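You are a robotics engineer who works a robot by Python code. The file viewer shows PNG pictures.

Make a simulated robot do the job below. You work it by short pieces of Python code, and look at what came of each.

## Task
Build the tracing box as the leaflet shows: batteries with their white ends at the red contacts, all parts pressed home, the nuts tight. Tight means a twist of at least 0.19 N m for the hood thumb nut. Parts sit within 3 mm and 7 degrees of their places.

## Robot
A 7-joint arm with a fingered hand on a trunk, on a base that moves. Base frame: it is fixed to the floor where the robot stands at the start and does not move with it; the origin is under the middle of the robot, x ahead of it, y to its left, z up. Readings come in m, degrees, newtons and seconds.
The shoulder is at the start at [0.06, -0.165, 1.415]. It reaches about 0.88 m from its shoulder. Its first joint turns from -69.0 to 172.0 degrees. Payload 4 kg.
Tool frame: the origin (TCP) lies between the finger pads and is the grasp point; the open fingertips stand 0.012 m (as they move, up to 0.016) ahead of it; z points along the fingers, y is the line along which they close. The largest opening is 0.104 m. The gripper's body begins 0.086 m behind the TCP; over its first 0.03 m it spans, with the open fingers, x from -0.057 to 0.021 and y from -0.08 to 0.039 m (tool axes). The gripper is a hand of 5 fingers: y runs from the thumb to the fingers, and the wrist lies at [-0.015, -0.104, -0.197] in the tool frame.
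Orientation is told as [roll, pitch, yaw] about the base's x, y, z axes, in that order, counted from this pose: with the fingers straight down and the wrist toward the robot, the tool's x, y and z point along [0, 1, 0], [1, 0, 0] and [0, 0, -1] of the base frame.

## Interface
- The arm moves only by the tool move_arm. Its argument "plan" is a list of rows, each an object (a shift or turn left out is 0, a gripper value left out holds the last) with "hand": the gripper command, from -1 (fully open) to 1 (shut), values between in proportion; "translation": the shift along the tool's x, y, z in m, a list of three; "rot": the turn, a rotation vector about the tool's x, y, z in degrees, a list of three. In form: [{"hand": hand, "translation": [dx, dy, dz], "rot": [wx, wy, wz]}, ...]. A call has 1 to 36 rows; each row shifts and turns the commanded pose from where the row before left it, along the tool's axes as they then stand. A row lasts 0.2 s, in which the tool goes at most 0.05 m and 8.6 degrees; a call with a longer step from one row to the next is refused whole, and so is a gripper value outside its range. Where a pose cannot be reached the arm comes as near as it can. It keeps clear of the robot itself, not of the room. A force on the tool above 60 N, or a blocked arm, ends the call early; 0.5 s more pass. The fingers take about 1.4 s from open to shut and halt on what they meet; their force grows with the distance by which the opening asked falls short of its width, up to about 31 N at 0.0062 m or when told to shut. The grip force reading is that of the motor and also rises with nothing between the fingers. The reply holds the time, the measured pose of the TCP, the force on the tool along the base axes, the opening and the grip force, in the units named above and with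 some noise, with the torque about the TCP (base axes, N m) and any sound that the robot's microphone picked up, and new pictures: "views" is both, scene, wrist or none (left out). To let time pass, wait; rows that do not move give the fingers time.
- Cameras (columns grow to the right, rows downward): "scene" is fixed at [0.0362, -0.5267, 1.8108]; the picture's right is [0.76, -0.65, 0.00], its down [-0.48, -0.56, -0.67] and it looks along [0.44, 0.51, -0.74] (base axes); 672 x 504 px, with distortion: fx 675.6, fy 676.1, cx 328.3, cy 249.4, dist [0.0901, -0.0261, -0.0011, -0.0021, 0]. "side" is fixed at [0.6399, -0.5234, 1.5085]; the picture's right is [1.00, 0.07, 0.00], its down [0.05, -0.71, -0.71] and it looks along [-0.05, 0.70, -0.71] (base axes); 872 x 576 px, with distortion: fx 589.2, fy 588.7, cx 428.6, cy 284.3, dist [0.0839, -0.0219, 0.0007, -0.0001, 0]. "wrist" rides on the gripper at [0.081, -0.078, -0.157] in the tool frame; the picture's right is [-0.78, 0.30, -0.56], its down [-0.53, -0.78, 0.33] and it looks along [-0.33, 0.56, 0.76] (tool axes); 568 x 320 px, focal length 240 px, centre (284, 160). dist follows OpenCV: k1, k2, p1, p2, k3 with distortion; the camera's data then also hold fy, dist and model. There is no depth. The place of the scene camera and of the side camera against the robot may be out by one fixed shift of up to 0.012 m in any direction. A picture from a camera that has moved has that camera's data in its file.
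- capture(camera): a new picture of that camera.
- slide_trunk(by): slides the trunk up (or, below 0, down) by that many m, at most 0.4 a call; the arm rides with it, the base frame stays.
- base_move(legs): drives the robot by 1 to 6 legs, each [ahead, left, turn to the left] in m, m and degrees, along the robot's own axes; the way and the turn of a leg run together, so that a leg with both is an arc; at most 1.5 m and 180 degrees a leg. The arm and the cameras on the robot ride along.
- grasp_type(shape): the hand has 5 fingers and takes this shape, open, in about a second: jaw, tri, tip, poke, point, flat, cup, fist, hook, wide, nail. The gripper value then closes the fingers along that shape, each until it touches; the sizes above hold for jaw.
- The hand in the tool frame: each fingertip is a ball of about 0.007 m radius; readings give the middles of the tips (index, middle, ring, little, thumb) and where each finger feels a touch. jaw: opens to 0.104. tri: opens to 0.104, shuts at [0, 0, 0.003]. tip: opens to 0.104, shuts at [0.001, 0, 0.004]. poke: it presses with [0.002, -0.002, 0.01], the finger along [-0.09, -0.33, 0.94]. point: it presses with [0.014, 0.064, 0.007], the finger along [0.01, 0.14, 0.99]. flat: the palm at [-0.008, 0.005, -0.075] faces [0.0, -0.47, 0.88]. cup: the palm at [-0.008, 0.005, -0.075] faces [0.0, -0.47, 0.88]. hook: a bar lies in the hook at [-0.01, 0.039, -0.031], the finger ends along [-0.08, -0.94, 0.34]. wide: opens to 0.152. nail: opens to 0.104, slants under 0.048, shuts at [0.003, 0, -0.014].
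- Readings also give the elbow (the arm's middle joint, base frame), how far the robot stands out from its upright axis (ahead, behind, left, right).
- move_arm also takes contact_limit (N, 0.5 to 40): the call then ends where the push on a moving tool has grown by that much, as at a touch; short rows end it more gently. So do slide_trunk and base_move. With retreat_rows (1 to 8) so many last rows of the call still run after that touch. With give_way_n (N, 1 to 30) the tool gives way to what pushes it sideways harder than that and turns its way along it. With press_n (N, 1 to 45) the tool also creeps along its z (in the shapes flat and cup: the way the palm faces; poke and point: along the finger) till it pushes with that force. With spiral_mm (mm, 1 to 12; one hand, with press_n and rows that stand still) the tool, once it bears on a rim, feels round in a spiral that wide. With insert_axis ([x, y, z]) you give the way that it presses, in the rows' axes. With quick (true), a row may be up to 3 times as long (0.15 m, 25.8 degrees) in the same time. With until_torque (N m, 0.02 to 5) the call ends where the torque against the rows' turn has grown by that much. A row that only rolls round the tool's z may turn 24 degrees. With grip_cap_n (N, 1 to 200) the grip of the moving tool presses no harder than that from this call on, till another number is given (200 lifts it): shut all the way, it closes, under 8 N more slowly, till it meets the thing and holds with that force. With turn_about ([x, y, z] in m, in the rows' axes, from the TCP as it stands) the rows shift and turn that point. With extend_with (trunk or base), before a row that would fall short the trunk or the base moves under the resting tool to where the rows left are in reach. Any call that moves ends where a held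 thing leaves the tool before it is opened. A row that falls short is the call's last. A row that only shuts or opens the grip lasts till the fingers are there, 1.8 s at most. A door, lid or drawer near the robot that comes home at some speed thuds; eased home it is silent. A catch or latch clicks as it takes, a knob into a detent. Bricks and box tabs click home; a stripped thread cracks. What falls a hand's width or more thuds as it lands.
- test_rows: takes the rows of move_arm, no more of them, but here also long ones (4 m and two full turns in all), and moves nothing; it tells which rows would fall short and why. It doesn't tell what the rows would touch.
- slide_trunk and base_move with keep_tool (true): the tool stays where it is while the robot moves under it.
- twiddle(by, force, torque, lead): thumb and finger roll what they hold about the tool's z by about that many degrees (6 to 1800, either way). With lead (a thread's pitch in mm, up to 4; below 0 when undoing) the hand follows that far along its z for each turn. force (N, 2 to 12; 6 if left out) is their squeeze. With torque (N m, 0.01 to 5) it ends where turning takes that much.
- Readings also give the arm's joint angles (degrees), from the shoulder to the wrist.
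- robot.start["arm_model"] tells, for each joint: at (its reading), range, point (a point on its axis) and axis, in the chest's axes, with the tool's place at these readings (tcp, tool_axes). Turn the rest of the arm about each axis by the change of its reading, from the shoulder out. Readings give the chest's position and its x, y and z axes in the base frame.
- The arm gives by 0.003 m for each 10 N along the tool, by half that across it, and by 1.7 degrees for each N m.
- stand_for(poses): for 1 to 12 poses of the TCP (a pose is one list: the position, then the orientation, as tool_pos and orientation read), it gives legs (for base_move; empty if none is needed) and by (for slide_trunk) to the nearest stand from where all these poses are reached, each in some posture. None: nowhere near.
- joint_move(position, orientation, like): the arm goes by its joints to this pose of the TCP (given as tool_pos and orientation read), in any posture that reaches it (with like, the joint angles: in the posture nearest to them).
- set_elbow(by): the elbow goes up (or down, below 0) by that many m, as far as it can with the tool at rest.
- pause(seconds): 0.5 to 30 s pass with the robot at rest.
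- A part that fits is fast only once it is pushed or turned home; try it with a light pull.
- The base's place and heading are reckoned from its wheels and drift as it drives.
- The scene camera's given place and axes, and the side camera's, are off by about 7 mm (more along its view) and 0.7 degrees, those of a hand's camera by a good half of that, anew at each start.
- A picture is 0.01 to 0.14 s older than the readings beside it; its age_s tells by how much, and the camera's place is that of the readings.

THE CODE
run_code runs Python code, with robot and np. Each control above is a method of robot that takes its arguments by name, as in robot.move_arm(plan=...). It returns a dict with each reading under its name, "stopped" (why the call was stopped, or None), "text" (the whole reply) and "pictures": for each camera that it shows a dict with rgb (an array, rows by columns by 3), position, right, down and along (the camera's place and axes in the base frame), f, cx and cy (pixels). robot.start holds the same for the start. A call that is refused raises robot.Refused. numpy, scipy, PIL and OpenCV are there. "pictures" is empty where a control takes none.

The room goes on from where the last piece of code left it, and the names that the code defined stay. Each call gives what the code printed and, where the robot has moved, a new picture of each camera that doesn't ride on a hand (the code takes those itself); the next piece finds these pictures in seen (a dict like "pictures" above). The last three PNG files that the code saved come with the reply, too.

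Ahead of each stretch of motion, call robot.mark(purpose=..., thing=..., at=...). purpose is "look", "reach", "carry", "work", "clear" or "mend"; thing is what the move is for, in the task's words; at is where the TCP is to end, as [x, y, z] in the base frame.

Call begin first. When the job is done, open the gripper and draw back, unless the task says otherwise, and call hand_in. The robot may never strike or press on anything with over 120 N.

Request:
begin()

```text
The code runs in /workdir/runs/start0.
time_s: 0.0
tool_pos: [0.2062, 0.2349, 0.9764]
orientation: [0.0, -0.1, -0.1]
wrist_force: [0.4, -0.1, 0.7]
torque: [-0.04, -0.02, 0.0]
opening: 0.1036
gripper_force: 0.1
shape: jaw
fingertips: [[0.0065, 0.0581, 0.0025], [-0.0117, 0.0595, 0.0035], [-0.0274, 0.0595, -0.0002], [-0.0432, 0.0578, -0.0185], [0.0003, -0.059, 0.0014]]
joint angles: [-1.7, -10.3, -81.6, 99.9, 139.5, 100.3, -109.4]
elbow: [0.0518, -0.0851, 1.081]
trunk travel left (down, up): [-0.91, 0.0]
robot x, y, heading: [-0.0052, 0.0009, -0.1]
stands out: [0.283, 0.24, 0.267, 0.24]
chest position: [-0.0004, -0.0007, 1.4143]
chest axes: [[1.0, 0.0, -0.0003], [0.0, 1.0, 0.0], [0.0003, 0.0, 1.0]]
at 0 s; pictures: scene, side
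```

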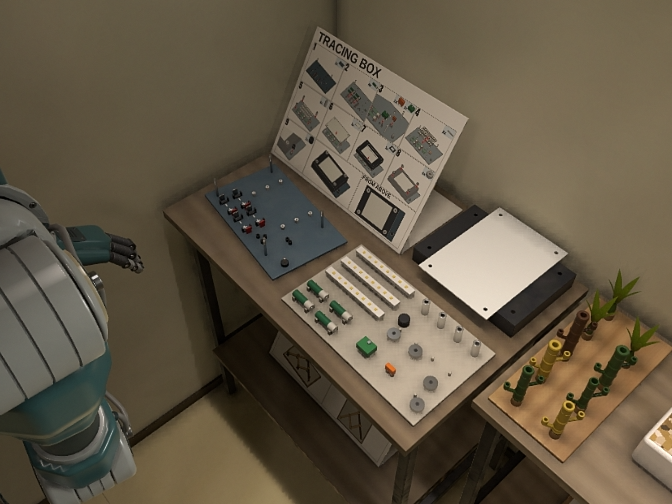

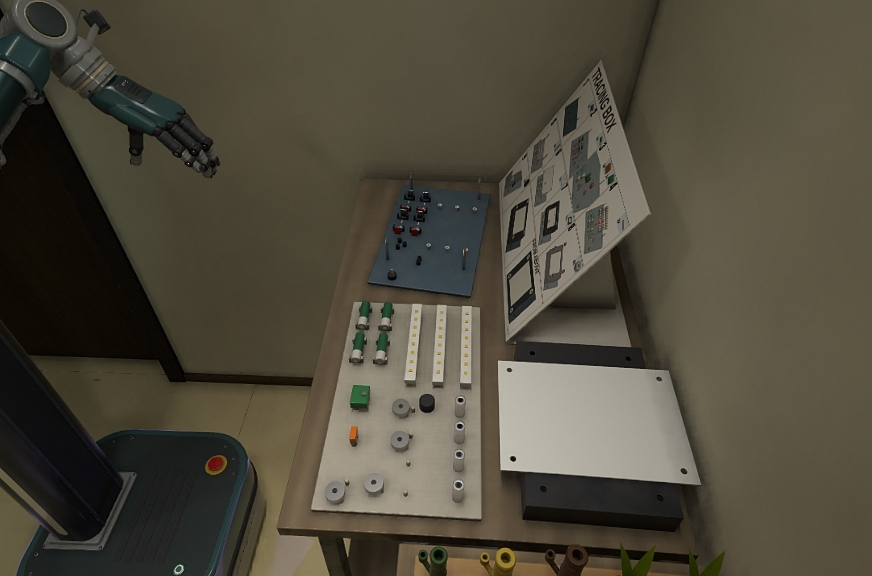

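```python
import numpy as np, cv2, os, json
from PIL import Image
print(os.getcwd())
s=robot.start
for k,v in s.items():
    if k!='pictures': print(k, ':', v)
for c,p in s['pictures'].items():
    print(c,{k:(v if k!='rgb' else v.shape) for k,v in p.items()})
def crop(img,x0,y0,x1,y1,sc,name):
    im=Image.fromarray(img).crop((x0,y0,x1,y1)).resize((int((x1-x0)*sc),int((y1-y0)*sc)),Image.BICUBIC)
    im.save(name)
crop(s['pictures']['scene']['rgb'],260,20,480,260,5,'a.png')
crop(s['pictures']['side']['rgb'],490,50,660,350,4,'b.png')
crop(s['pictures']['side']['rgb'],350,165,510,305,7,'c.png')
```

```text
/workdir/runs/start0
stopped : None
text : time_s: 0.0
tool_pos: [0.2062, 0.2349, 0.9764]
orientation: [0.0, -0.1, -0.1]
wrist_force: [0.4, -0.1, 0.7]
torque: [-0.04, -0.02, 0.0]
opening: 0.1036
gripper_force: 0.1
shape: jaw
fingertips: [[0.0065, 0.0581, 0.0025], [-0.0117, 0.0595, 0.0035], [-0.0274, 0.0595, -0.0002], [-0.0432, 0.0578, -0.0185], [0.0003, -0.059, 0.0014]]
joint angles: [-1.7, -10.3, -81.6, 99.9, 139.5, 100.3, -109.4]
elbow: [0.0518, -0.0851, 1.081]
trunk travel left (down, up): [-0.91, 0.0]
robot x, y, heading: [-0.0052, 0.0009, -0.1]
stands out: [0.283, 0.24, 0.267, 0.24]
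chest position: [-0.0004, -0.0007, 1.4143]
chest axes: [[1.0, 0.0, -0.0003], [0.0, 1.0, 0.0], [0.0003, 0.0, 1.0]]
time_s : 0.0
tool_pos : [0.2062, 0.2349, 0.9764]
orientation : [0.0, -0.1, -0.1]
wrist_force : [0.4, -0.1, 0.7]
torque : [-0.04, -0.02, 0.0]
opening : 0.1036
gripper_force : 0.1
shape : jaw
fingertips : [[0.0065, 0.0581, 0.0025], [-0.0117, 0.0595, 0.0035], [-0.0274, 0.0595, -0.0002], [-0.0432, 0.0578, -0.0185], [0.0003, -0.059, 0.0014]]
joint angles : [-1.7, -10.3, -81.6, 99.9, 139.5, 100.3, -109.4]
elbow : [0.0518, -0.0851, 1.081]
trunk travel left (down, up) : [-0.91, 0.0]
robot x, y, heading : [-0.0052, 0.0009, -0.1]
stands out : [0.283, 0.24, 0.267, 0.24]
chest position : [-0.0004, -0.0007, 1.4143]
chest axes : [[1.0, 0.0, -0.0003], [0.0, 1.0, 0.0], [0.0003, 0.0, 1.0]]
arm_model : {'at': [-1.68, -10.34, -81.62, 99.89, 139.52, 100.29, -109.41], 'range': [[-66.0, 170.0], [-23.0, 147.0], [-147.0, 147.0], [2.0, 144.0], [-164.0, 164.0], [-115.0, 115.0], [-172.0, 172.0]], 'point': [[0.0595, -0.095, -0.0001], [0.0595, -0.165, -0.0001], [0.0566, -0.1467, -0.1004], [0.0528, -0.0846, -0.331], [0.0685, 0.0173, -0.315], [0.1019, 0.2193, -0.2411], [0.135, 0.2193, -0.285]], 'axis': [[0.0, -1.0, 0.0], [-0.9996, 0.0, 0.029], [-0.0286, 0.1795, -0.9834], [0.9881, -0.1434, -0.0549], [0.1535, 0.9279, 0.3396], [-0.753, 0.3324, -0.5678], [0.6021, 0.0, -0.7984]], 'slides': [False, False, False, False, False, False, False], 'tcp': [0.2064, 0.2343, -0.4383], 'tool_axes': [[0.0, 1.0, 0.0], [1.0, 0.0, 0.0003], [0.0003, 0.0, -1.0]]}
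scene {'position': array([ 0.0362, -0.5267,  1.8108]), 'right': array([ 0.7587, -0.6515,  0.    ]), 'down': array([-0.4833, -0.5629, -0.6705]), 'along': array([ 0.4368,  0.5087, -0.7419]), 'f': 675.6, 'cx': 328.3, 'cy': 249.4, 'fy': 676.1, 'dist': array([ 0.0901, -0.0261, -0.0011, -0.0021,  0.    ]), 'model': 'radial', 'age_s': 0.103, 'rgb': (504, 672, 3)}
wrist {'position': array([0.1286, 0.3155, 1.134 ]), 'right': array([ 0.2946, -0.7765,  0.557 ]), 'down': array([-0.778 , -0.5333, -0.332 ]), 'along': array([ 0.5548, -0.3355, -0.7612]), 'f': 240.5, 'cx': 284.0, 'cy': 160.0, 'age_s': 0.048, 'rgb': (320, 568, 3)}
side {'position': array([ 0.6399, -0.5234,  1.5085]), 'right': array([0.9978, 0.0667, 0.    ]), 'down': array([ 0.0473, -0.7072, -0.7055]), 'along': array([-0.047 ,  0.7039, -0.7087]), 'f': 589.2, 'cx': 428.6, 'cy': 284.3, 'fy': 588.7, 'dist': array([ 0.0839, -0.0219,  0.0007, -0.0001,  0.    ]), 'model': 'radial', 'age_s': 0.112, 'rgb': (576, 872, 3)}
at 0 s; pictures: a.png, b.png, c.png
```

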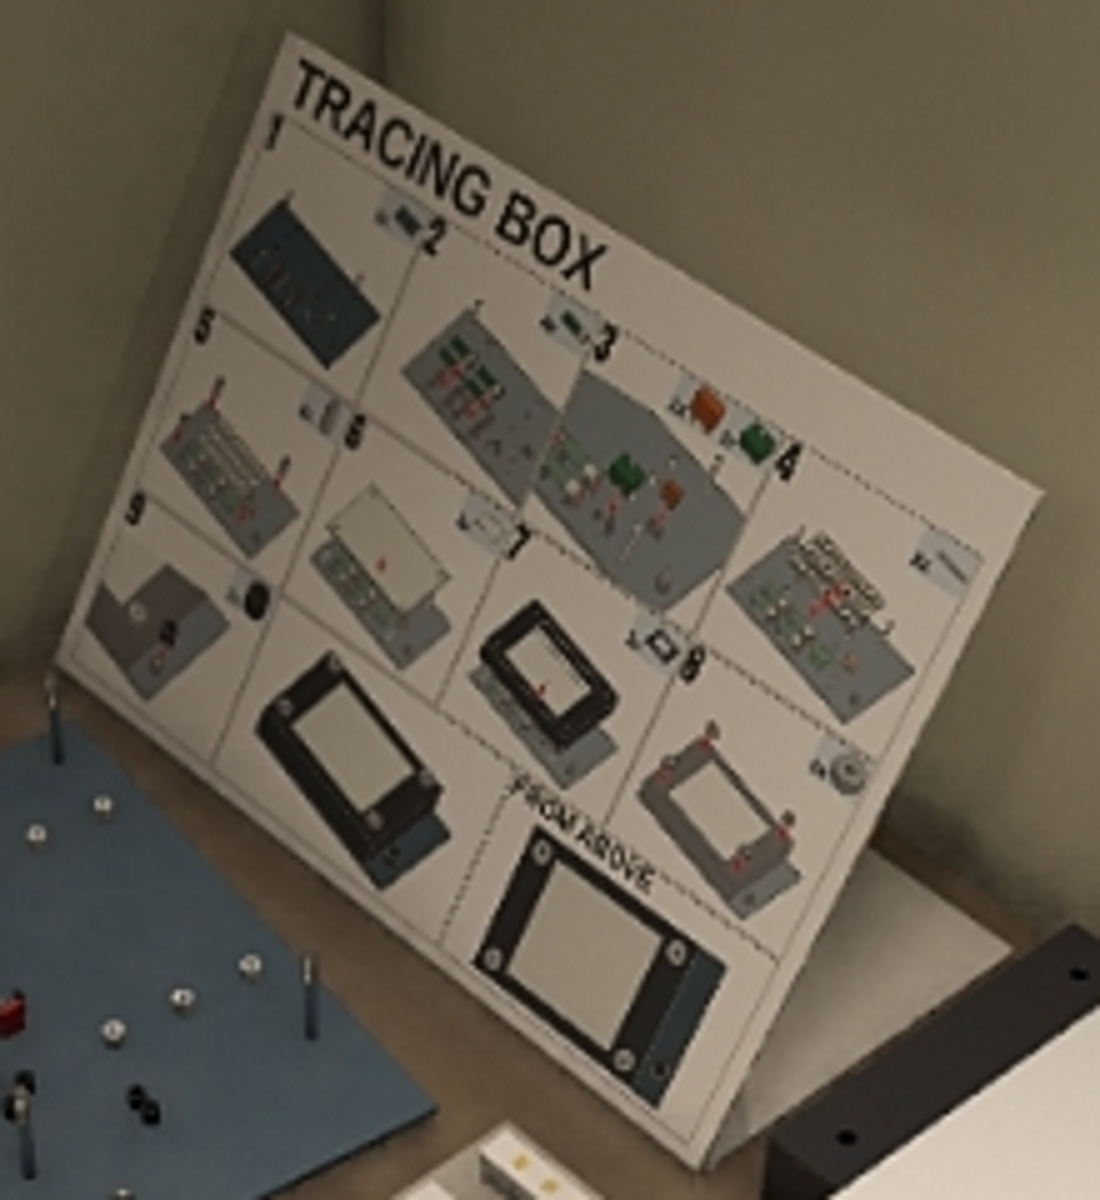

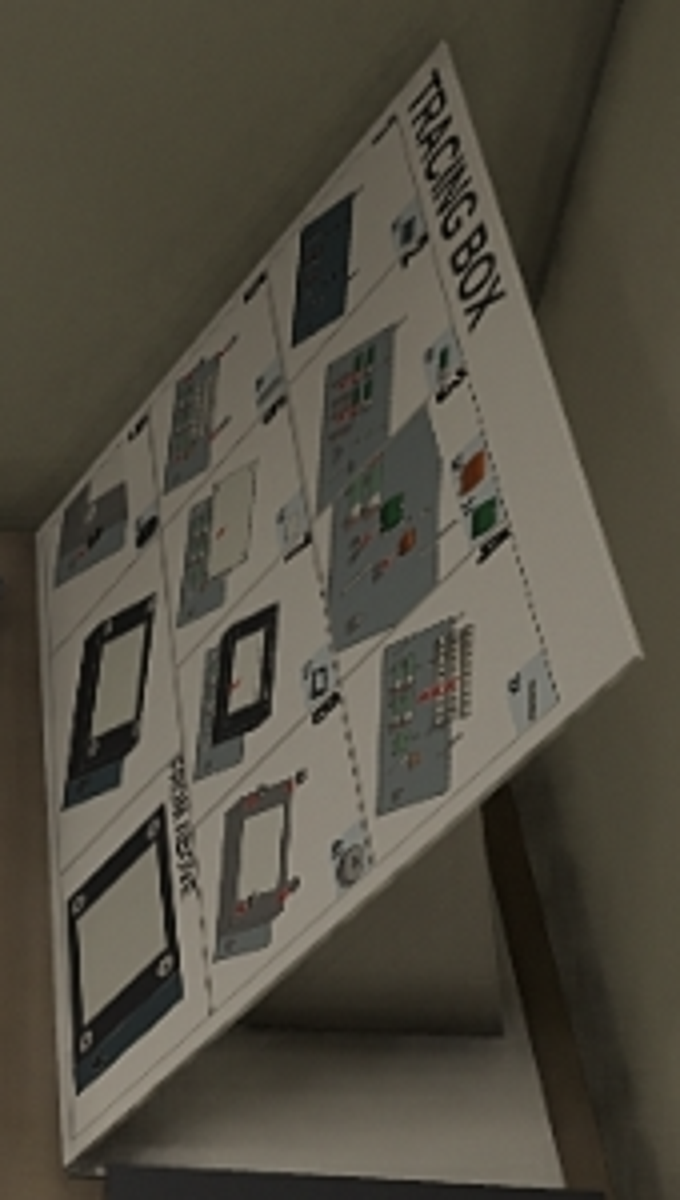

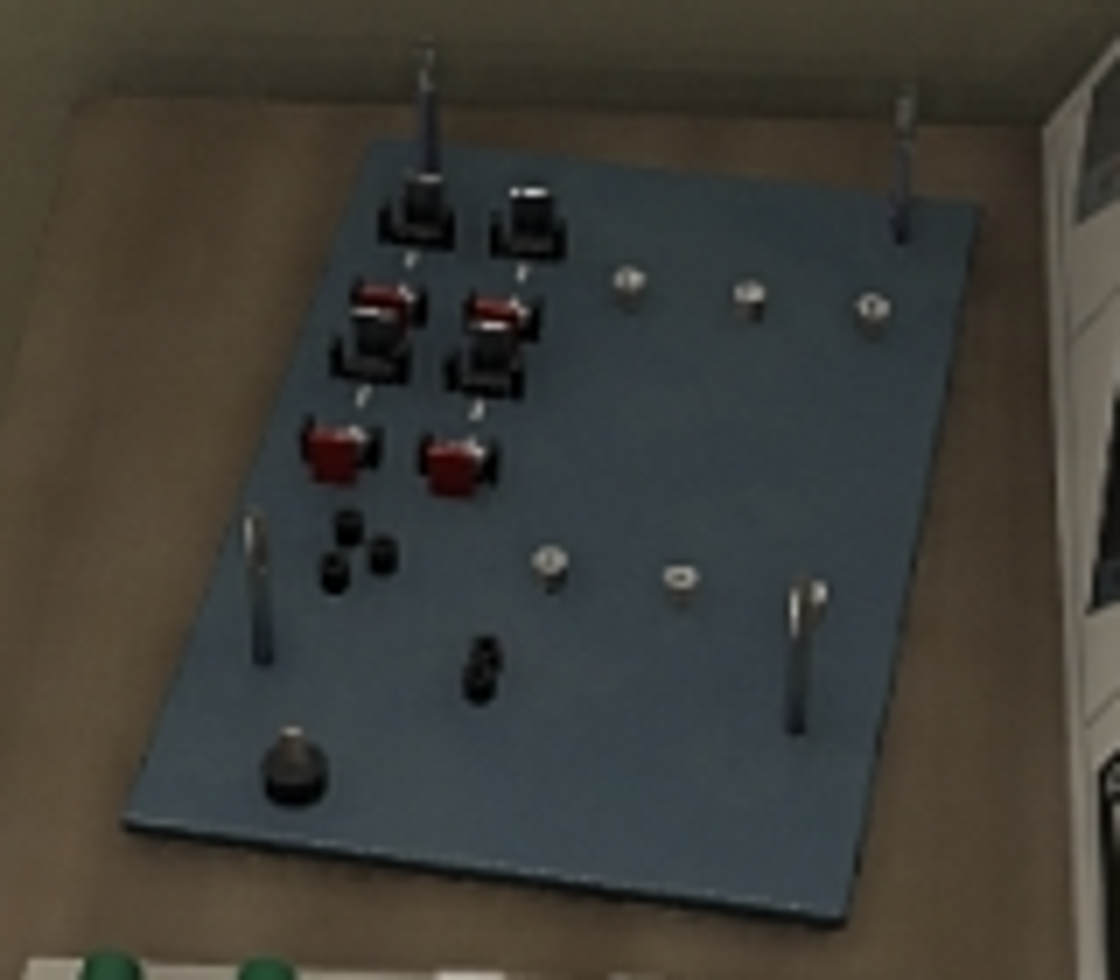

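```python
import time
def avg(cam,n=12):
    ims=[]
    for i in range(n):
        r=robot.capture(camera=cam)
        p=r['pictures'][cam]
        ims.append(p['rgb'].astype(np.float32))
    q=dict(p); q['rgb']=np.clip(np.mean(ims,0),0,255); 
    return q,ims,r
t=time.time()
SC0,ims,r=avg('scene',16)
print(time.time()-t, np.std(ims,0).mean(), r['text'])
SD0,ims2,r=avg('side',16)
print(np.std(ims2,0).mean())
W0,ims3,r=avg('wrist',4)
def crop(img,x0,y0,x1,y1,sc,name,gamma=1.0,gain=1.0):
    a=np.asarray(img,dtype=np.float32)[y0:y1,x0:x1]
    a=cv2.resize(a,None,fx=sc,fy=sc,interpolation=cv2.INTER_CUBIC)
    a=np.clip(a*gain/255,0,1)**gamma*255
    Image.fromarray(a.astype(np.uint8)).save(name)
crop(SC0['rgb'],270,230,500,430,5,'a.png',0.8)
crop(SD0['rgb'],300,290,500,530,5,'b.png',0.8)
crop(W0['rgb'],0,0,568,320,2,'c.png',0.8)
```

```text
10.52353310585022 0.7285064 taken
0.72842586
at 0 s; pictures: a.png, b.png, c.png
```

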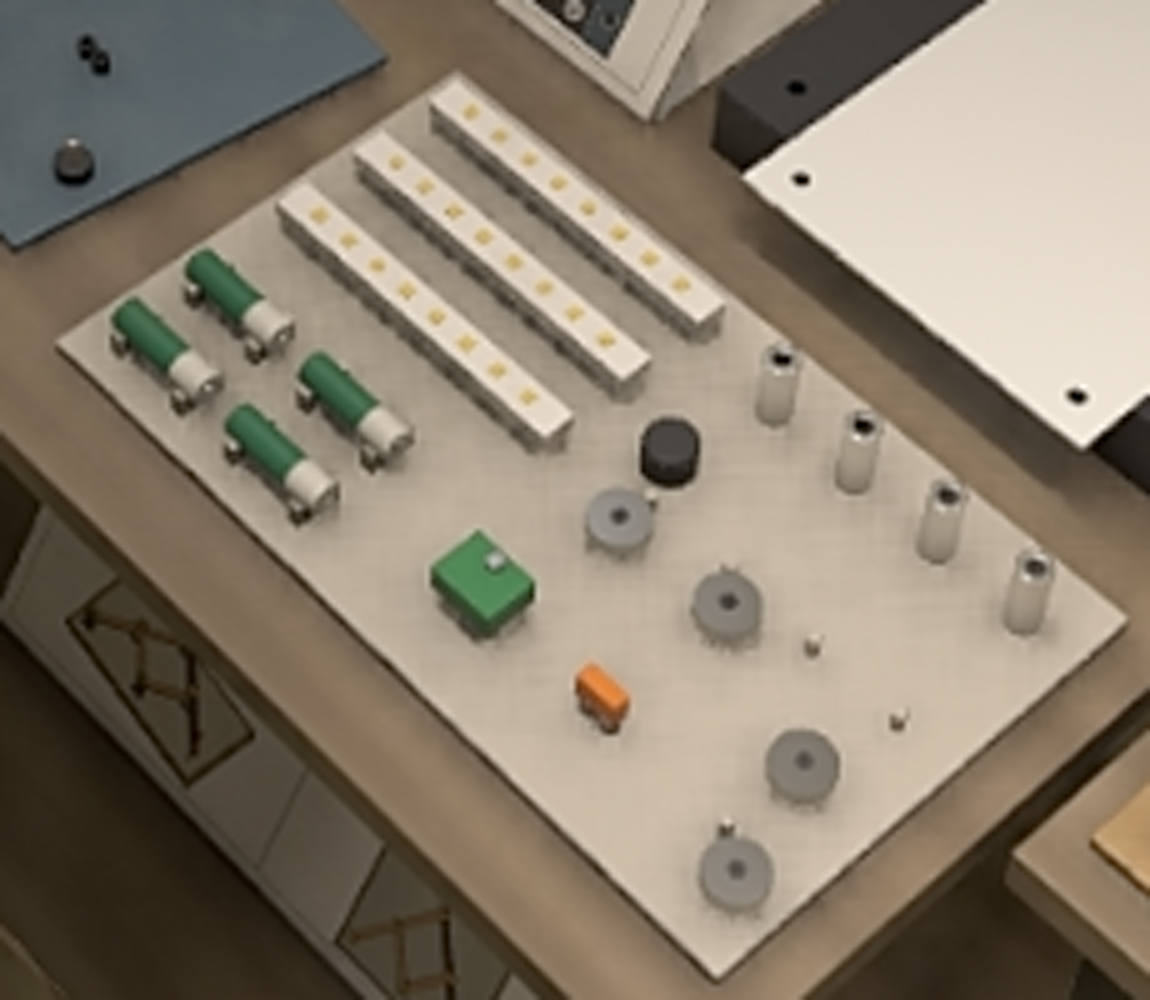

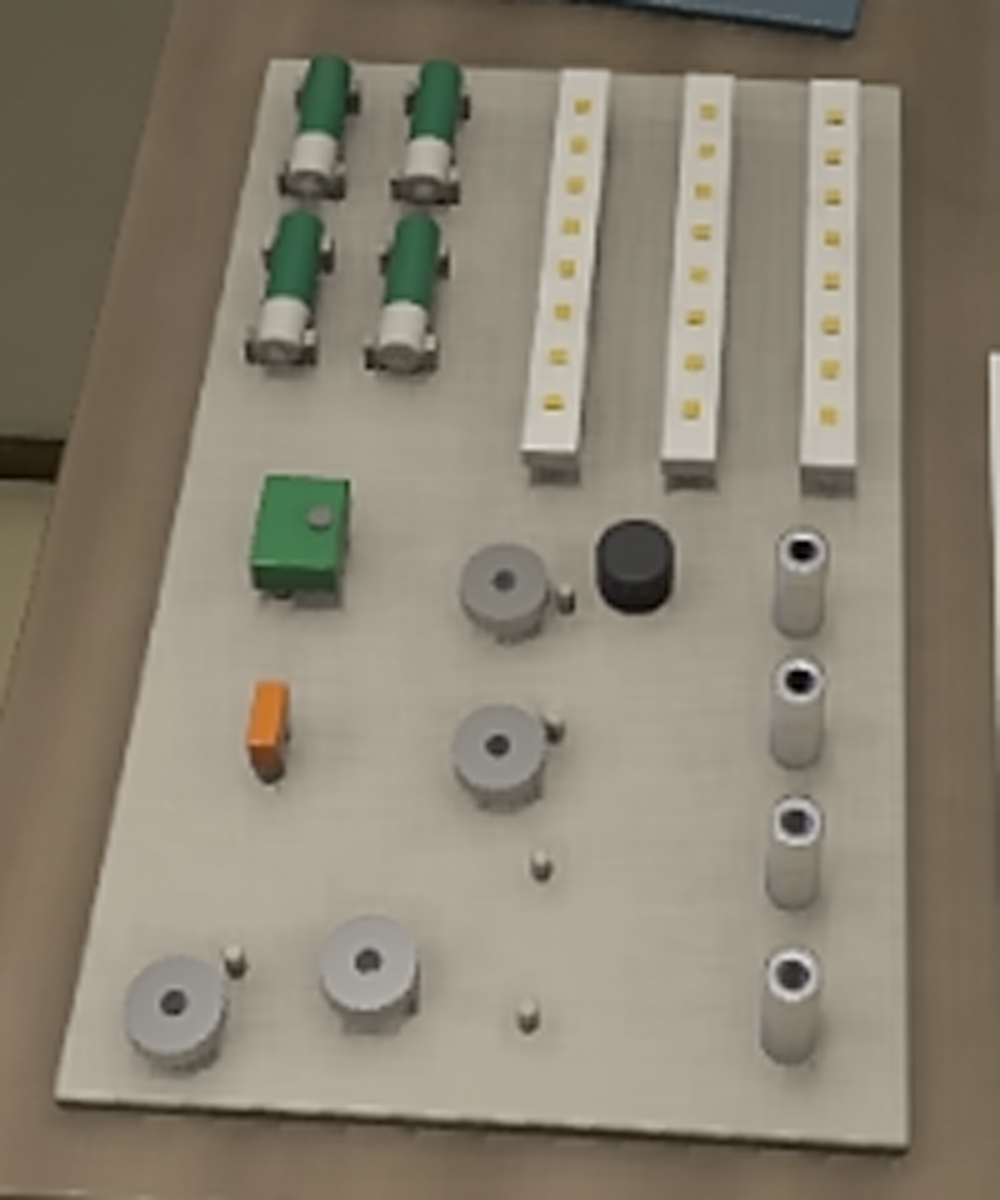

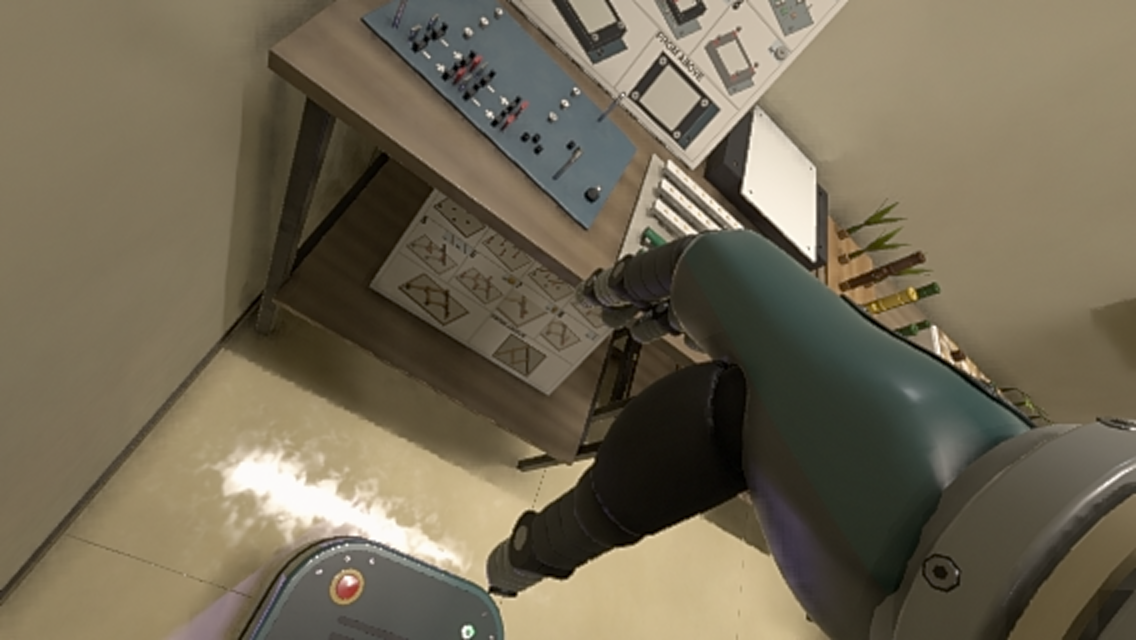

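```python
def Kd(p):
    K=np.array([[p['f'],0,p['cx']],[0,p.get('fy',p['f']),p['cy']],[0,0,1.]])
    d=np.array(p.get('dist',np.zeros(5)),float)
    return K,d
def undist(p,uv):
    K,d=Kd(p)
    return cv2.undistortPoints(np.array(uv,float).reshape(-1,1,2),K,d).reshape(-1,2)
def redist(p,xy):
    K,d=Kd(p)
    xy=np.asarray(xy,float).reshape(-1,2)
    P=np.c_[xy,np.ones(len(xy))]
    return cv2.projectPoints(P,np.zeros(3),np.zeros(3),K,d)[0].reshape(-1,2)
def rectify(p,corners,W,H,sub=None,sc=1):
    n=undist(p,corners)
    Hm=cv2.getPerspectiveTransform(np.float32([[0,0],[W,0],[W,H],[0,H]]),np.float32(n))
    x0,y0,x1,y1=sub or (0,0,W,H)
    xs,ys=np.meshgrid(np.arange(x0,x1,1/sc),np.arange(y0,y1,1/sc))
    q=cv2.perspectiveTransform(np.stack([xs,ys],-1).reshape(-1,1,2).astype(np.float64),Hm).reshape(-1,2)
    uv=redist(p,q).reshape(xs.shape+(2,)).astype(np.float32)
    return cv2.remap(np.asarray(p['rgb'],np.float32),uv[...,0],uv[...,1],cv2.INTER_CUBIC)
cs=[(260+288/5,20+32/5),(260+1045/5,20+490/5),(260+700/5,20+1172/5),(260+54/5,20+660/5)]
def sv(a,name,g=1.0,gain=1.0):
    Image.fromarray((np.clip(a*gain/255,0,1)**g*255).astype(np.uint8)).save(name)
sv(rectify(SC0,cs,1400,1100),'a.png',0.9,1.5)
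cs2=[(490+443/4,50+40/4),(490+642/4,50+657/4),(490+66/4,50+1168/4),(490+37/4,50+535/4)]
sv(rectify(SD0,cs2,1400,1100),'b.png',0.9,1.8)
crop(SC0['rgb'],195,145,355,290,7,'c.png',0.8,1.3)
```

```text
at 0 s; pictures: a.png, b.png, c.png
```

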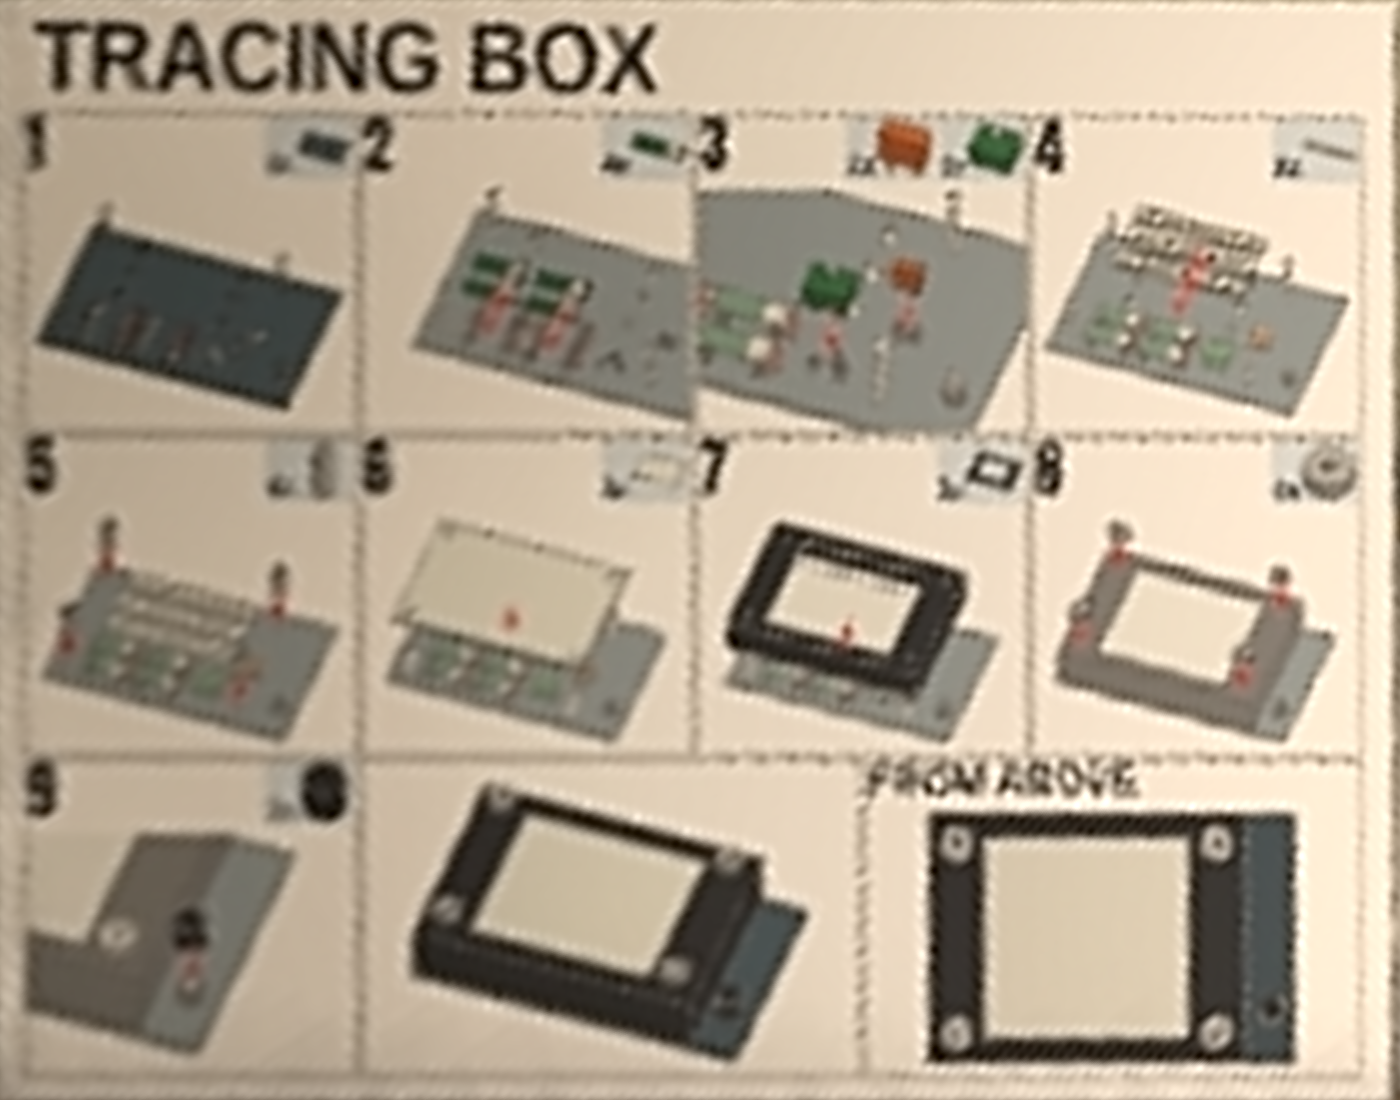

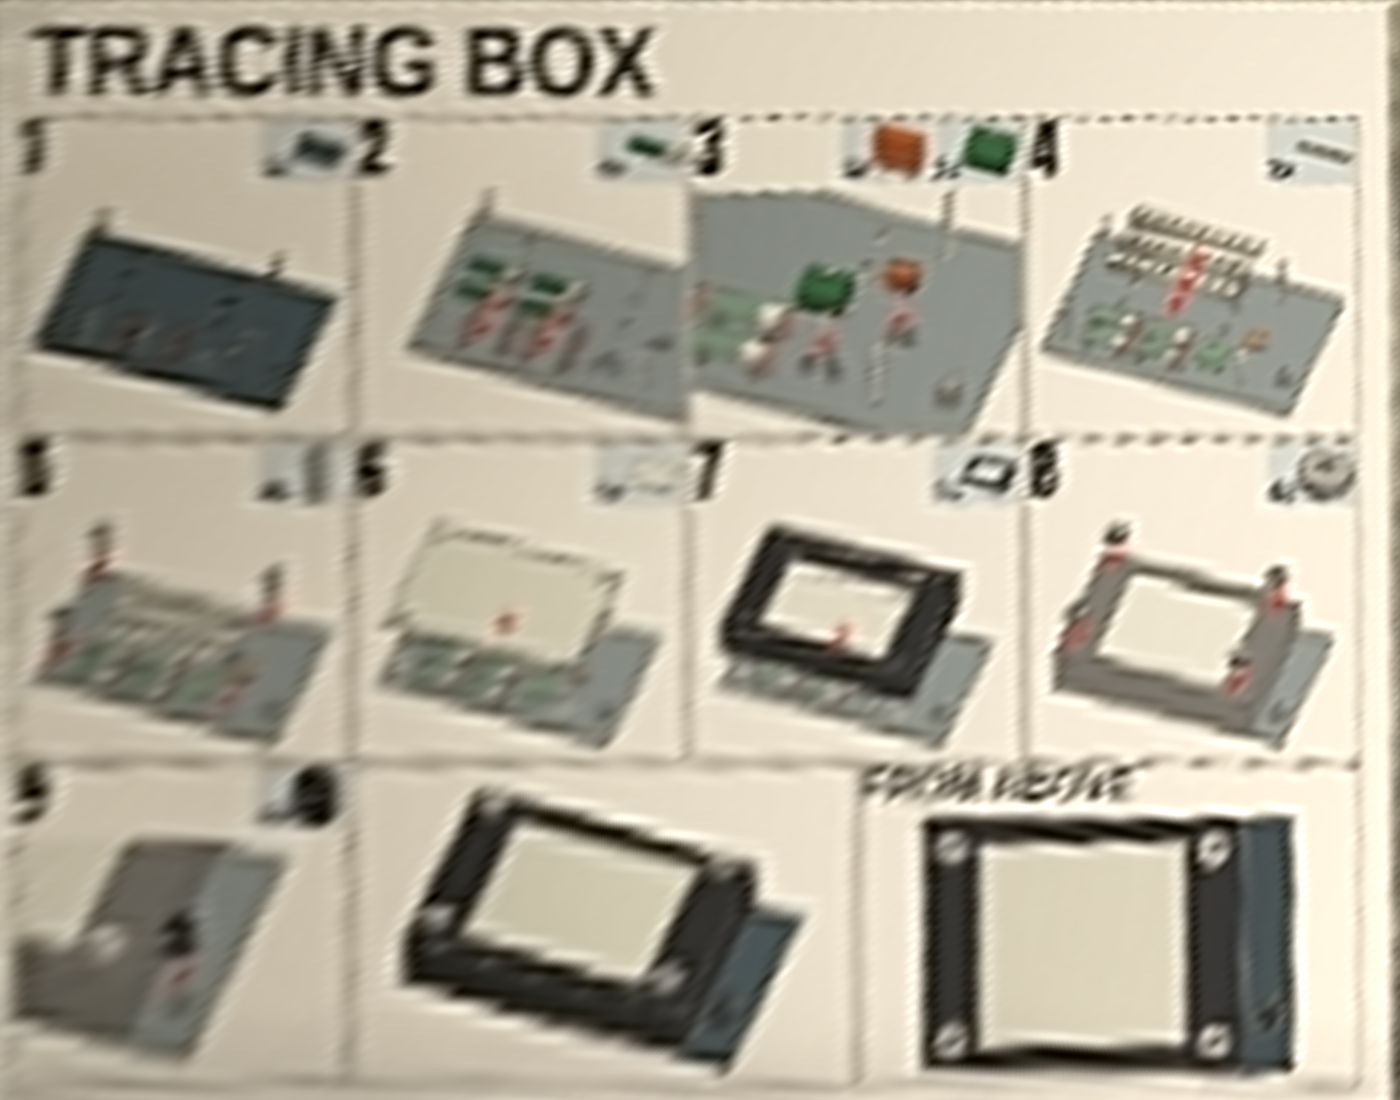

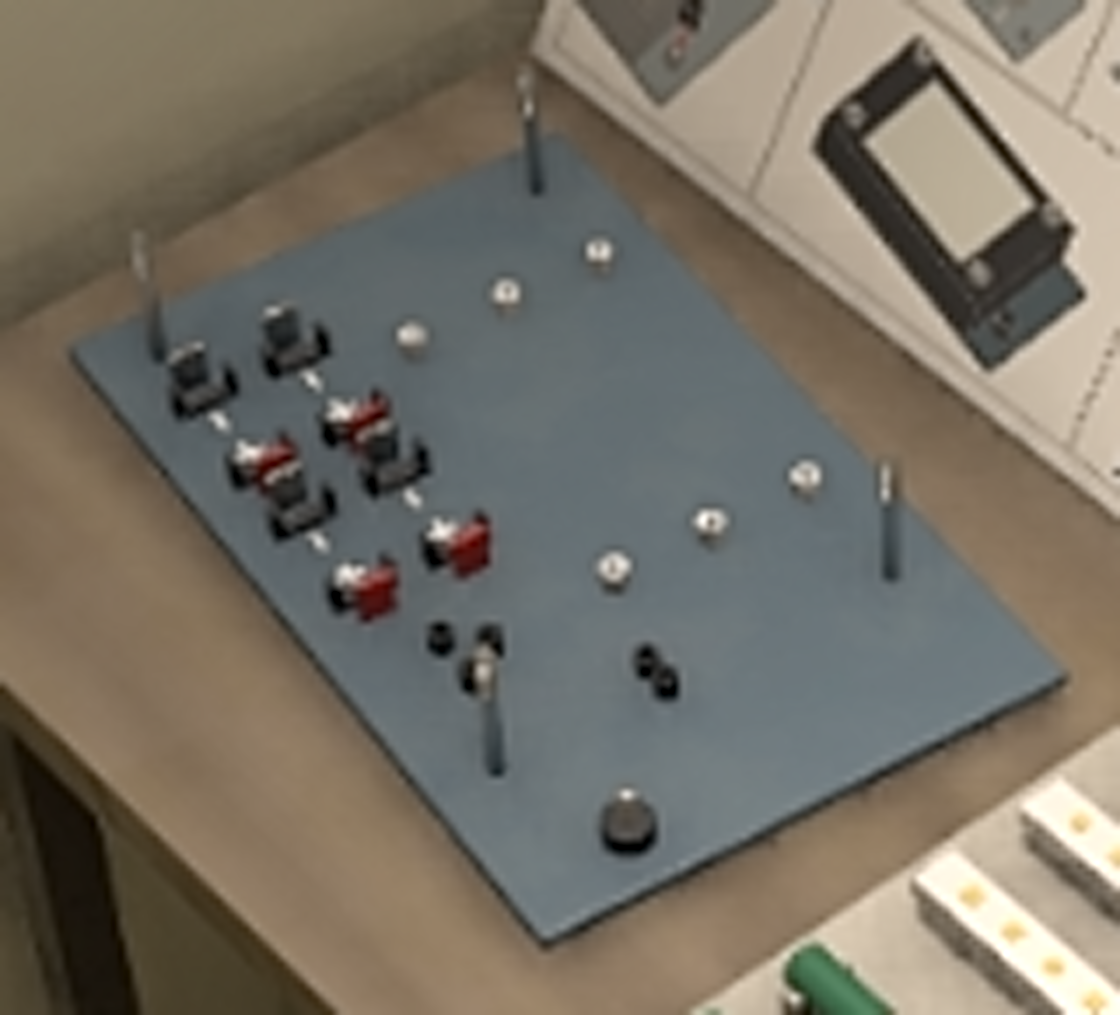

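```python
from scipy.spatial.transform import Rotation as Rot
from scipy.optimize import least_squares
np.set_printoptions(precision=4,suppress=True,linewidth=160)
def camR(p):
    M=np.array([p['right'],p['down'],p['along']],float).T
    u,s_,vt=np.linalg.svd(M); return u@vt
def ray(p,uv):
    n=undist(p,[uv])[0]; d=camR(p)@np.array([n[0],n[1],1.]); return np.array(p['position'],float),d/np.linalg.norm(d)
def proj(p,X):
    X=np.asarray(X,float).reshape(-1,3); c=(X-p['position'])@camR(p)
    return redist(p,c[:,:2]/c[:,2:3])
def tri(obs):
    A=np.zeros((3,3));b=np.zeros(3);rs=[]
    for p,uv in obs:
        o,d=ray(p,uv);M=np.eye(3)-np.outer(d,d);A+=M;b+=M@o;rs.append((o,M))
    X=np.linalg.solve(A,b)
    return X,max(np.linalg.norm(M@(X-o)) for o,M in rs)
def onz(p,uv,z):
    o,d=ray(p,uv); return o+d*(z-o[2])/d[2]
def un(x0,y0,sc): return lambda u,v:(x0+(u+.5)/sc-.5,y0+(v+.5)/sc-.5)
a=un(195,145,7); b=un(350,165,7); c=un(270,230,5); d=un(300,290,5)
PTS={
'bNL':(a(70,352),b(372,142)),'bFL':(a(553,130),b(982,207)),'bFR':(a(1068,678),b(846,915)),'bNR':(a(546,940),b(123,820)),
'pFLb':(a(537,189),b(901,238)),'pFRb':(a(891,575),b(796,729)),'pNRb':(a(497,769),b(262,659)),
'pNLt':(a(140,236),b(427,42)),'pFLt':(a(524,68),b(906,92)),'pFRt':(a(886,465),b(800,584)),'pNRt':(a(482,648),b(252,514)),
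's1L':(a(412,335),b(629,279)),'s2L':(a(506,291),b(750,293)),'s3L':(a(598,250),b(872,306)),
's1R':(a(614,567),b(550,560)),'s2R':(a(711,521),b(681,577)),'s3R':(a(806,475),b(811,592)),
'shaft':(a(627,795),b(292,735)),
'tNL':(c(57,343),d(270,60)),'tFL':(c(457,70),d(901,88)),'tFR':(c(1127,620),d(908,1140)),'tNR':(c(717,977),d(57,1098)),
'sp1':(c(782,358),d(802,550)),'sp2':(c(863,425),d(799,681)),'sp3':(c(948,495),d(796,822)),'sp4':(c(1035,567),d(793,973)),
'n1':(c(620,515),d(504,580)),'n2':(c(729,601),d(497,745)),'n3':(c(804,761),d(368,960)),'n4':(c(736,869),d(173,1002)),
'knob':(c(671,444),d(635,551)),'gdot':(c(495,561),d(319,516)),'or':(c(602,687),d(268,712)),
'l1a':(c(319,214),d(583,106)),'l1b':(c(529,398),d(554,402)),'l2a':(c(396,161),d(708,111)),'l2b':(c(605,340),d(691,409)),'l3a':(c(471,111),d(834,117)),'l3b':(c(681,285),d(828,415)),
'dNL':(c(801,179),(510,370)),'dNR':(c(1077,396),(513,459)),
}
for k,(u1,u2) in PTS.items():
    X,e=tri([(SC0,u1),(SD0,u2)]); print(k,X,round(e*1000,1))
crop(SC0['rgb'],400,190,600,350,6,'a.png',0.7,1.0)
crop(SD0['rgb'],485,325,715,545,5,'b.png',0.7,1.0)
```

```text
bNL [0.524  0.446  0.8133] 1.7
bFL [0.6985 0.4325 0.8111] 3.5
bFR [0.664  0.146  0.8154] 1.3
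bNR [0.4915 0.1663 0.8151] 1.3
pFLb [0.6755 0.4104 0.8149] 2.9
pFRb [0.6511 0.2091 0.8157] 2.2
pNRb [0.5183 0.2236 0.8165] 1.5
pNLt [0.5429 0.4253 0.8628] 2.4
pFLt [0.674  0.4099 0.8643] 3.4
pFRt [0.65   0.2096 0.8618] 1.7
pNRt [0.5184 0.2249 0.8636] 2.4
s1L [0.6014 0.3751 0.8233] 2.2
s2L [0.6345 0.3716 0.8234] 2.7
s3L [0.6674 0.3682 0.8233] 2.6
s1R [0.5876 0.2584 0.8234] 2.0
s2R [0.6209 0.2548 0.8229] 2.2
s3R [0.6536 0.2507 0.8236] 2.3
shaft [0.5314 0.1799 0.8331] 1.7
tNL [0.4758 0.1202 0.8139] 0.9
tFL [0.6798 0.1218 0.816 ] 2.6
tFR [ 0.6817 -0.2185  0.8171] 0.6
tNR [ 0.4792 -0.2199  0.8137] 0.5
sp1 [ 0.6522 -0.0785  0.8501] 1.7
sp2 [ 0.6525 -0.1174  0.8498] 1.6
sp3 [ 0.6527 -0.1567  0.85  ] 1.4
sp4 [ 0.653  -0.1953  0.8499] 1.1
n1 [ 0.5725 -0.0793  0.8286] 1.3
n2 [ 0.5757 -0.1293  0.8292] 1.0
n3 [ 0.5503 -0.1886  0.8281] 0.5
n4 [ 0.505  -0.2014  0.8272] 0.5
knob [ 0.6071 -0.0695  0.8304] 0.9
gdot [ 0.5214 -0.0689  0.8379] 0.9
or [ 0.5164 -0.127   0.8341] 0.4
l1a [0.5802 0.0913 0.8324] 1.8
l1b [ 0.5811 -0.0232  0.8329] 1.1
l2a [0.6191 0.0911 0.8335] 2.1
l2b [ 0.62   -0.0226  0.8332] 1.6
l3a [0.6581 0.0911 0.8338] 2.2
l3b [ 0.6585 -0.0231  0.8346] 1.6
dNL [ 0.7198 -0.0238  0.8481] 2.1
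dNR [ 0.7184 -0.1583  0.8507] 2.0
at 0 s; pictures: a.png, b.png
```

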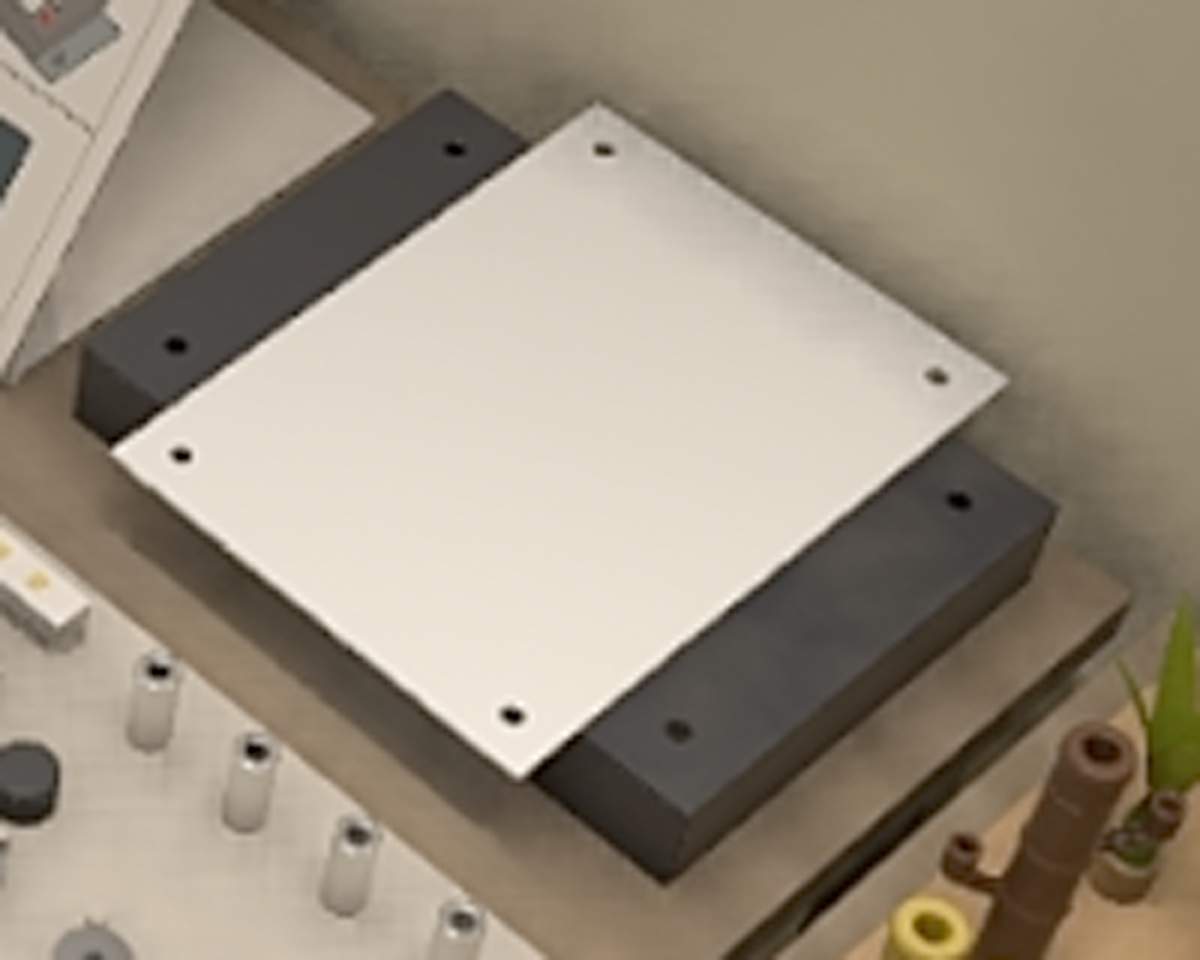

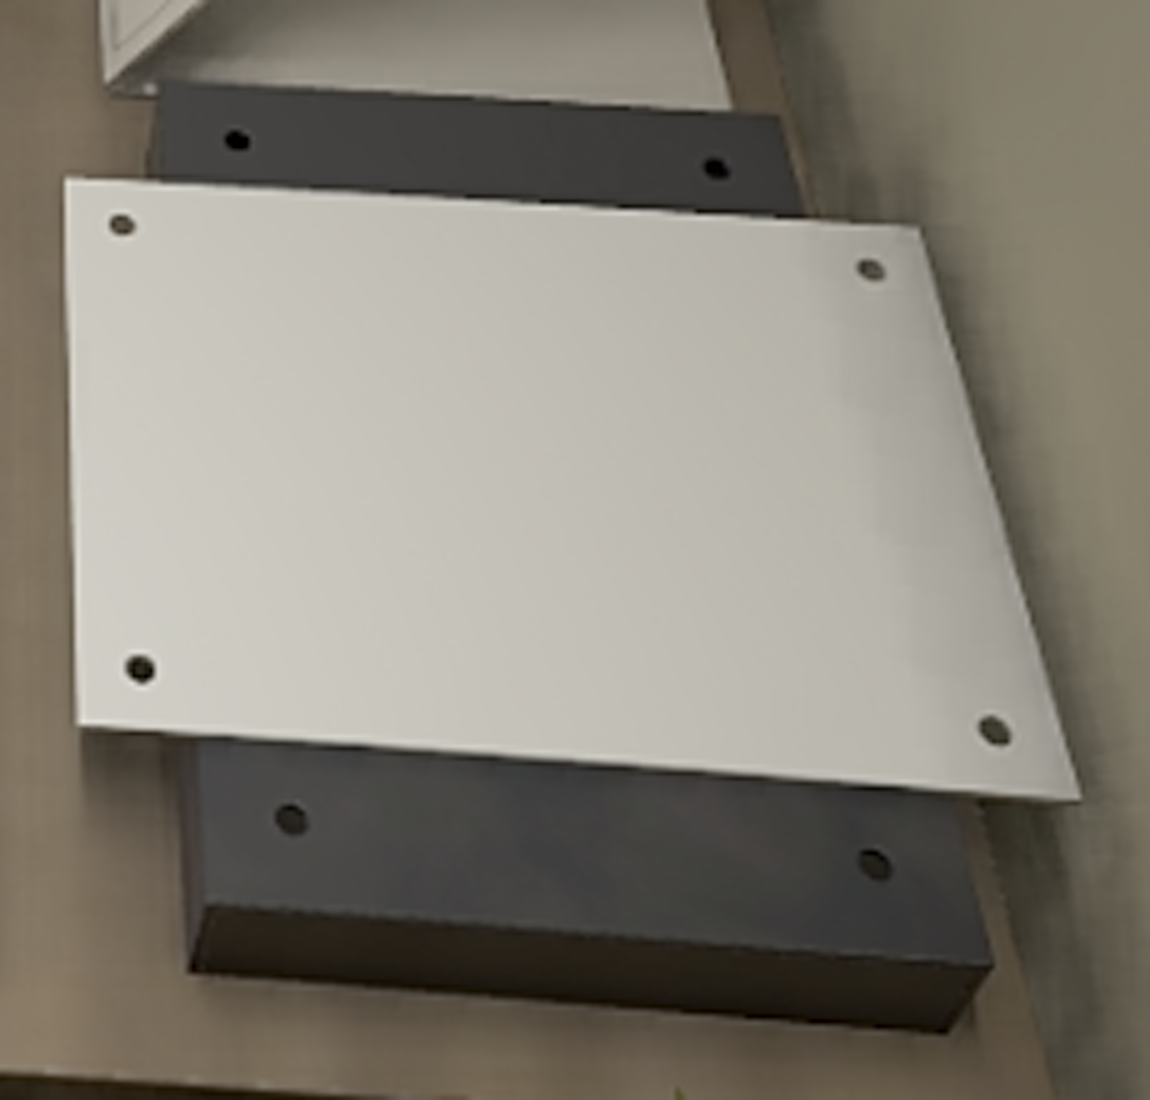

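```python
e=un(400,190,6); f=un(485,325,5)
PTS.update({'dNL':(e(181,455),f(121,224)),'dNR':(e(512,715),f(140,668)),'dFL':(e(603,149),f(871,269)),'dFR':(e(937,376),f(994,730)),
'dcNL':(e(110,453),f(66,179)),'dcNR':(e(520,780),f(78,723)),'dcFL':(e(598,101),f(920,228)),'dcFR':(e(1010,380),f(1081,799)),
'hNL':(e(176,345),f(237,140)),'hFL':(e(455,149),f(716,167)),'hNR':(e(678,730),f(291,819)),'hFR':(e(958,501),f(875,864)),
'hcNL':(e(85,347),f(160,83)),'hcFL':(e(452,89),f(779,116)),'hcNR':(e(688,815),f(207,906)),'hcFR':(e(1059,508),f(993,967)),
'hbNR':(e(666,885),f(189,971)),'hbFR':(e(1030,577),f(948,1033))})
for k in list(PTS)[-18:]+['dNL','dNR']:
    X,er=tri([(SC0,PTS[k][0]),(SD0,PTS[k][1])]); print(k,X,round(er*1000,1))
for i in range(4): print('leaf',tri([(SC0,cs[i]),(SD0,cs2[i])]))
print('table NL',tri([(SC0,(164,211)),(SD0,(361,179))]),'NR',tri([(SC0,(405,448)),(SD0,(278,528))]))
print('wall',onz(SD0,(185,381),0),onz(SD0,(310,386),0),onz(SD0,(10,358),0),onz(SD0,(160,362),0),onz(SC0,(130,448),0),onz(SC0,(218,388),0))
print('wrist: wall',onz(W0,(35,268),0),onz(W0,(110,175),0),'legs',onz(W0,(133,165),0),onz(W0,(262,233),0))
sv(SD0['rgb'],'a.png',0.6)
sv(cv2.resize(SC0['rgb'],None,fx=1.6,fy=1.6),'b.png',0.6)
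poses=[[0.5,0.08,0.83,0,0,0],[0.54,0.39,0.83,0,0,-7],[0.675,0.41,0.87,0,0,-7],[0.54,0.425,0.87,0,0,-7],[0.505,-0.2,0.83,0,0,0],[0.653,-0.195,0.84,0,0,0],[0.82,-0.18,0.84,0,0,90],[0.82,0.01,0.84,0,0,90],[0.715,-0.09,0.85,0,-70,0],[0.585,0.21,0.87,0,-70,83]]
print(robot.stand_for(poses=poses)['text'])
```

```text
dNL [ 0.7178 -0.025   0.8508] 2.0
dNR [ 0.7177 -0.1583  0.8518] 1.6
dFL [ 0.917  -0.0262  0.8543] 3.3
dFR [ 0.9151 -0.16    0.8574] 2.7
dcNL [ 0.7033 -0.0088  0.8485] 2.0
dcNR [ 0.7023 -0.1741  0.8512] 0.8
dcFL [ 0.9334 -0.0106  0.8539] 3.8
dcFR [ 0.93   -0.1759  0.8583] 2.7
hNL [0.7519 0.0092 0.8482] 2.4
hFL [0.8833 0.0078 0.851 ] 3.0
hNR [ 0.7513 -0.1927  0.8504] 1.7
hFR [ 0.8818 -0.1936  0.8536] 2.3
hcNL [0.7311 0.0293 0.8462] 1.8
hcFL [0.9039 0.0272 0.8513] 3.1
hcNR [ 0.7311 -0.2134  0.8479] 1.9
hcFR [ 0.902  -0.2153  0.8541] 2.4
hbNR [ 0.7305 -0.2141  0.8147] 1.6
hbFR [ 0.9012 -0.216   0.8217] 2.7
dNL [ 0.7178 -0.025   0.8508] 2.0
dNR [ 0.7177 -0.1583  0.8518] 1.6
leaf (array([0.8646, 0.4724, 1.0637]), np.float64(0.0030004218021217497))
leaf (array([0.8684, 0.0569, 1.0652]), np.float64(0.0033637863202951126))
leaf (array([0.72  , 0.0522, 0.8151]), np.float64(0.0014548743122756247))
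leaf (array([0.7173, 0.4672, 0.8115]), np.float64(0.003133554440987571))
table NL (array([0.4361, 0.4669, 0.8072]), np.float64(0.0006559222043747585)) NR (array([ 0.444, -0.239,  0.807]), np.float64(0.002389144212164933))
wall [-0.177   0.5079  0.    ] [0.2063 0.5112 0.    ] [-0.7391  0.5654  0.    ] [-0.28    0.5746  0.    ] [0.1865 0.506  0.    ] [0.48  0.503 0.   ]
wrist: wall [0.0527 0.4901 0.    ] [0.4092 0.5002 0.    ] legs [0.4874 0.4584 0.    ] [ 0.491  -0.2141  0.    ]
legs: [[0.15, -0.075, 0.0], [0.0, 0.0, 60.0]]
by: -0.1
at 0 s; pictures: scene, side, a.png, b.png
```

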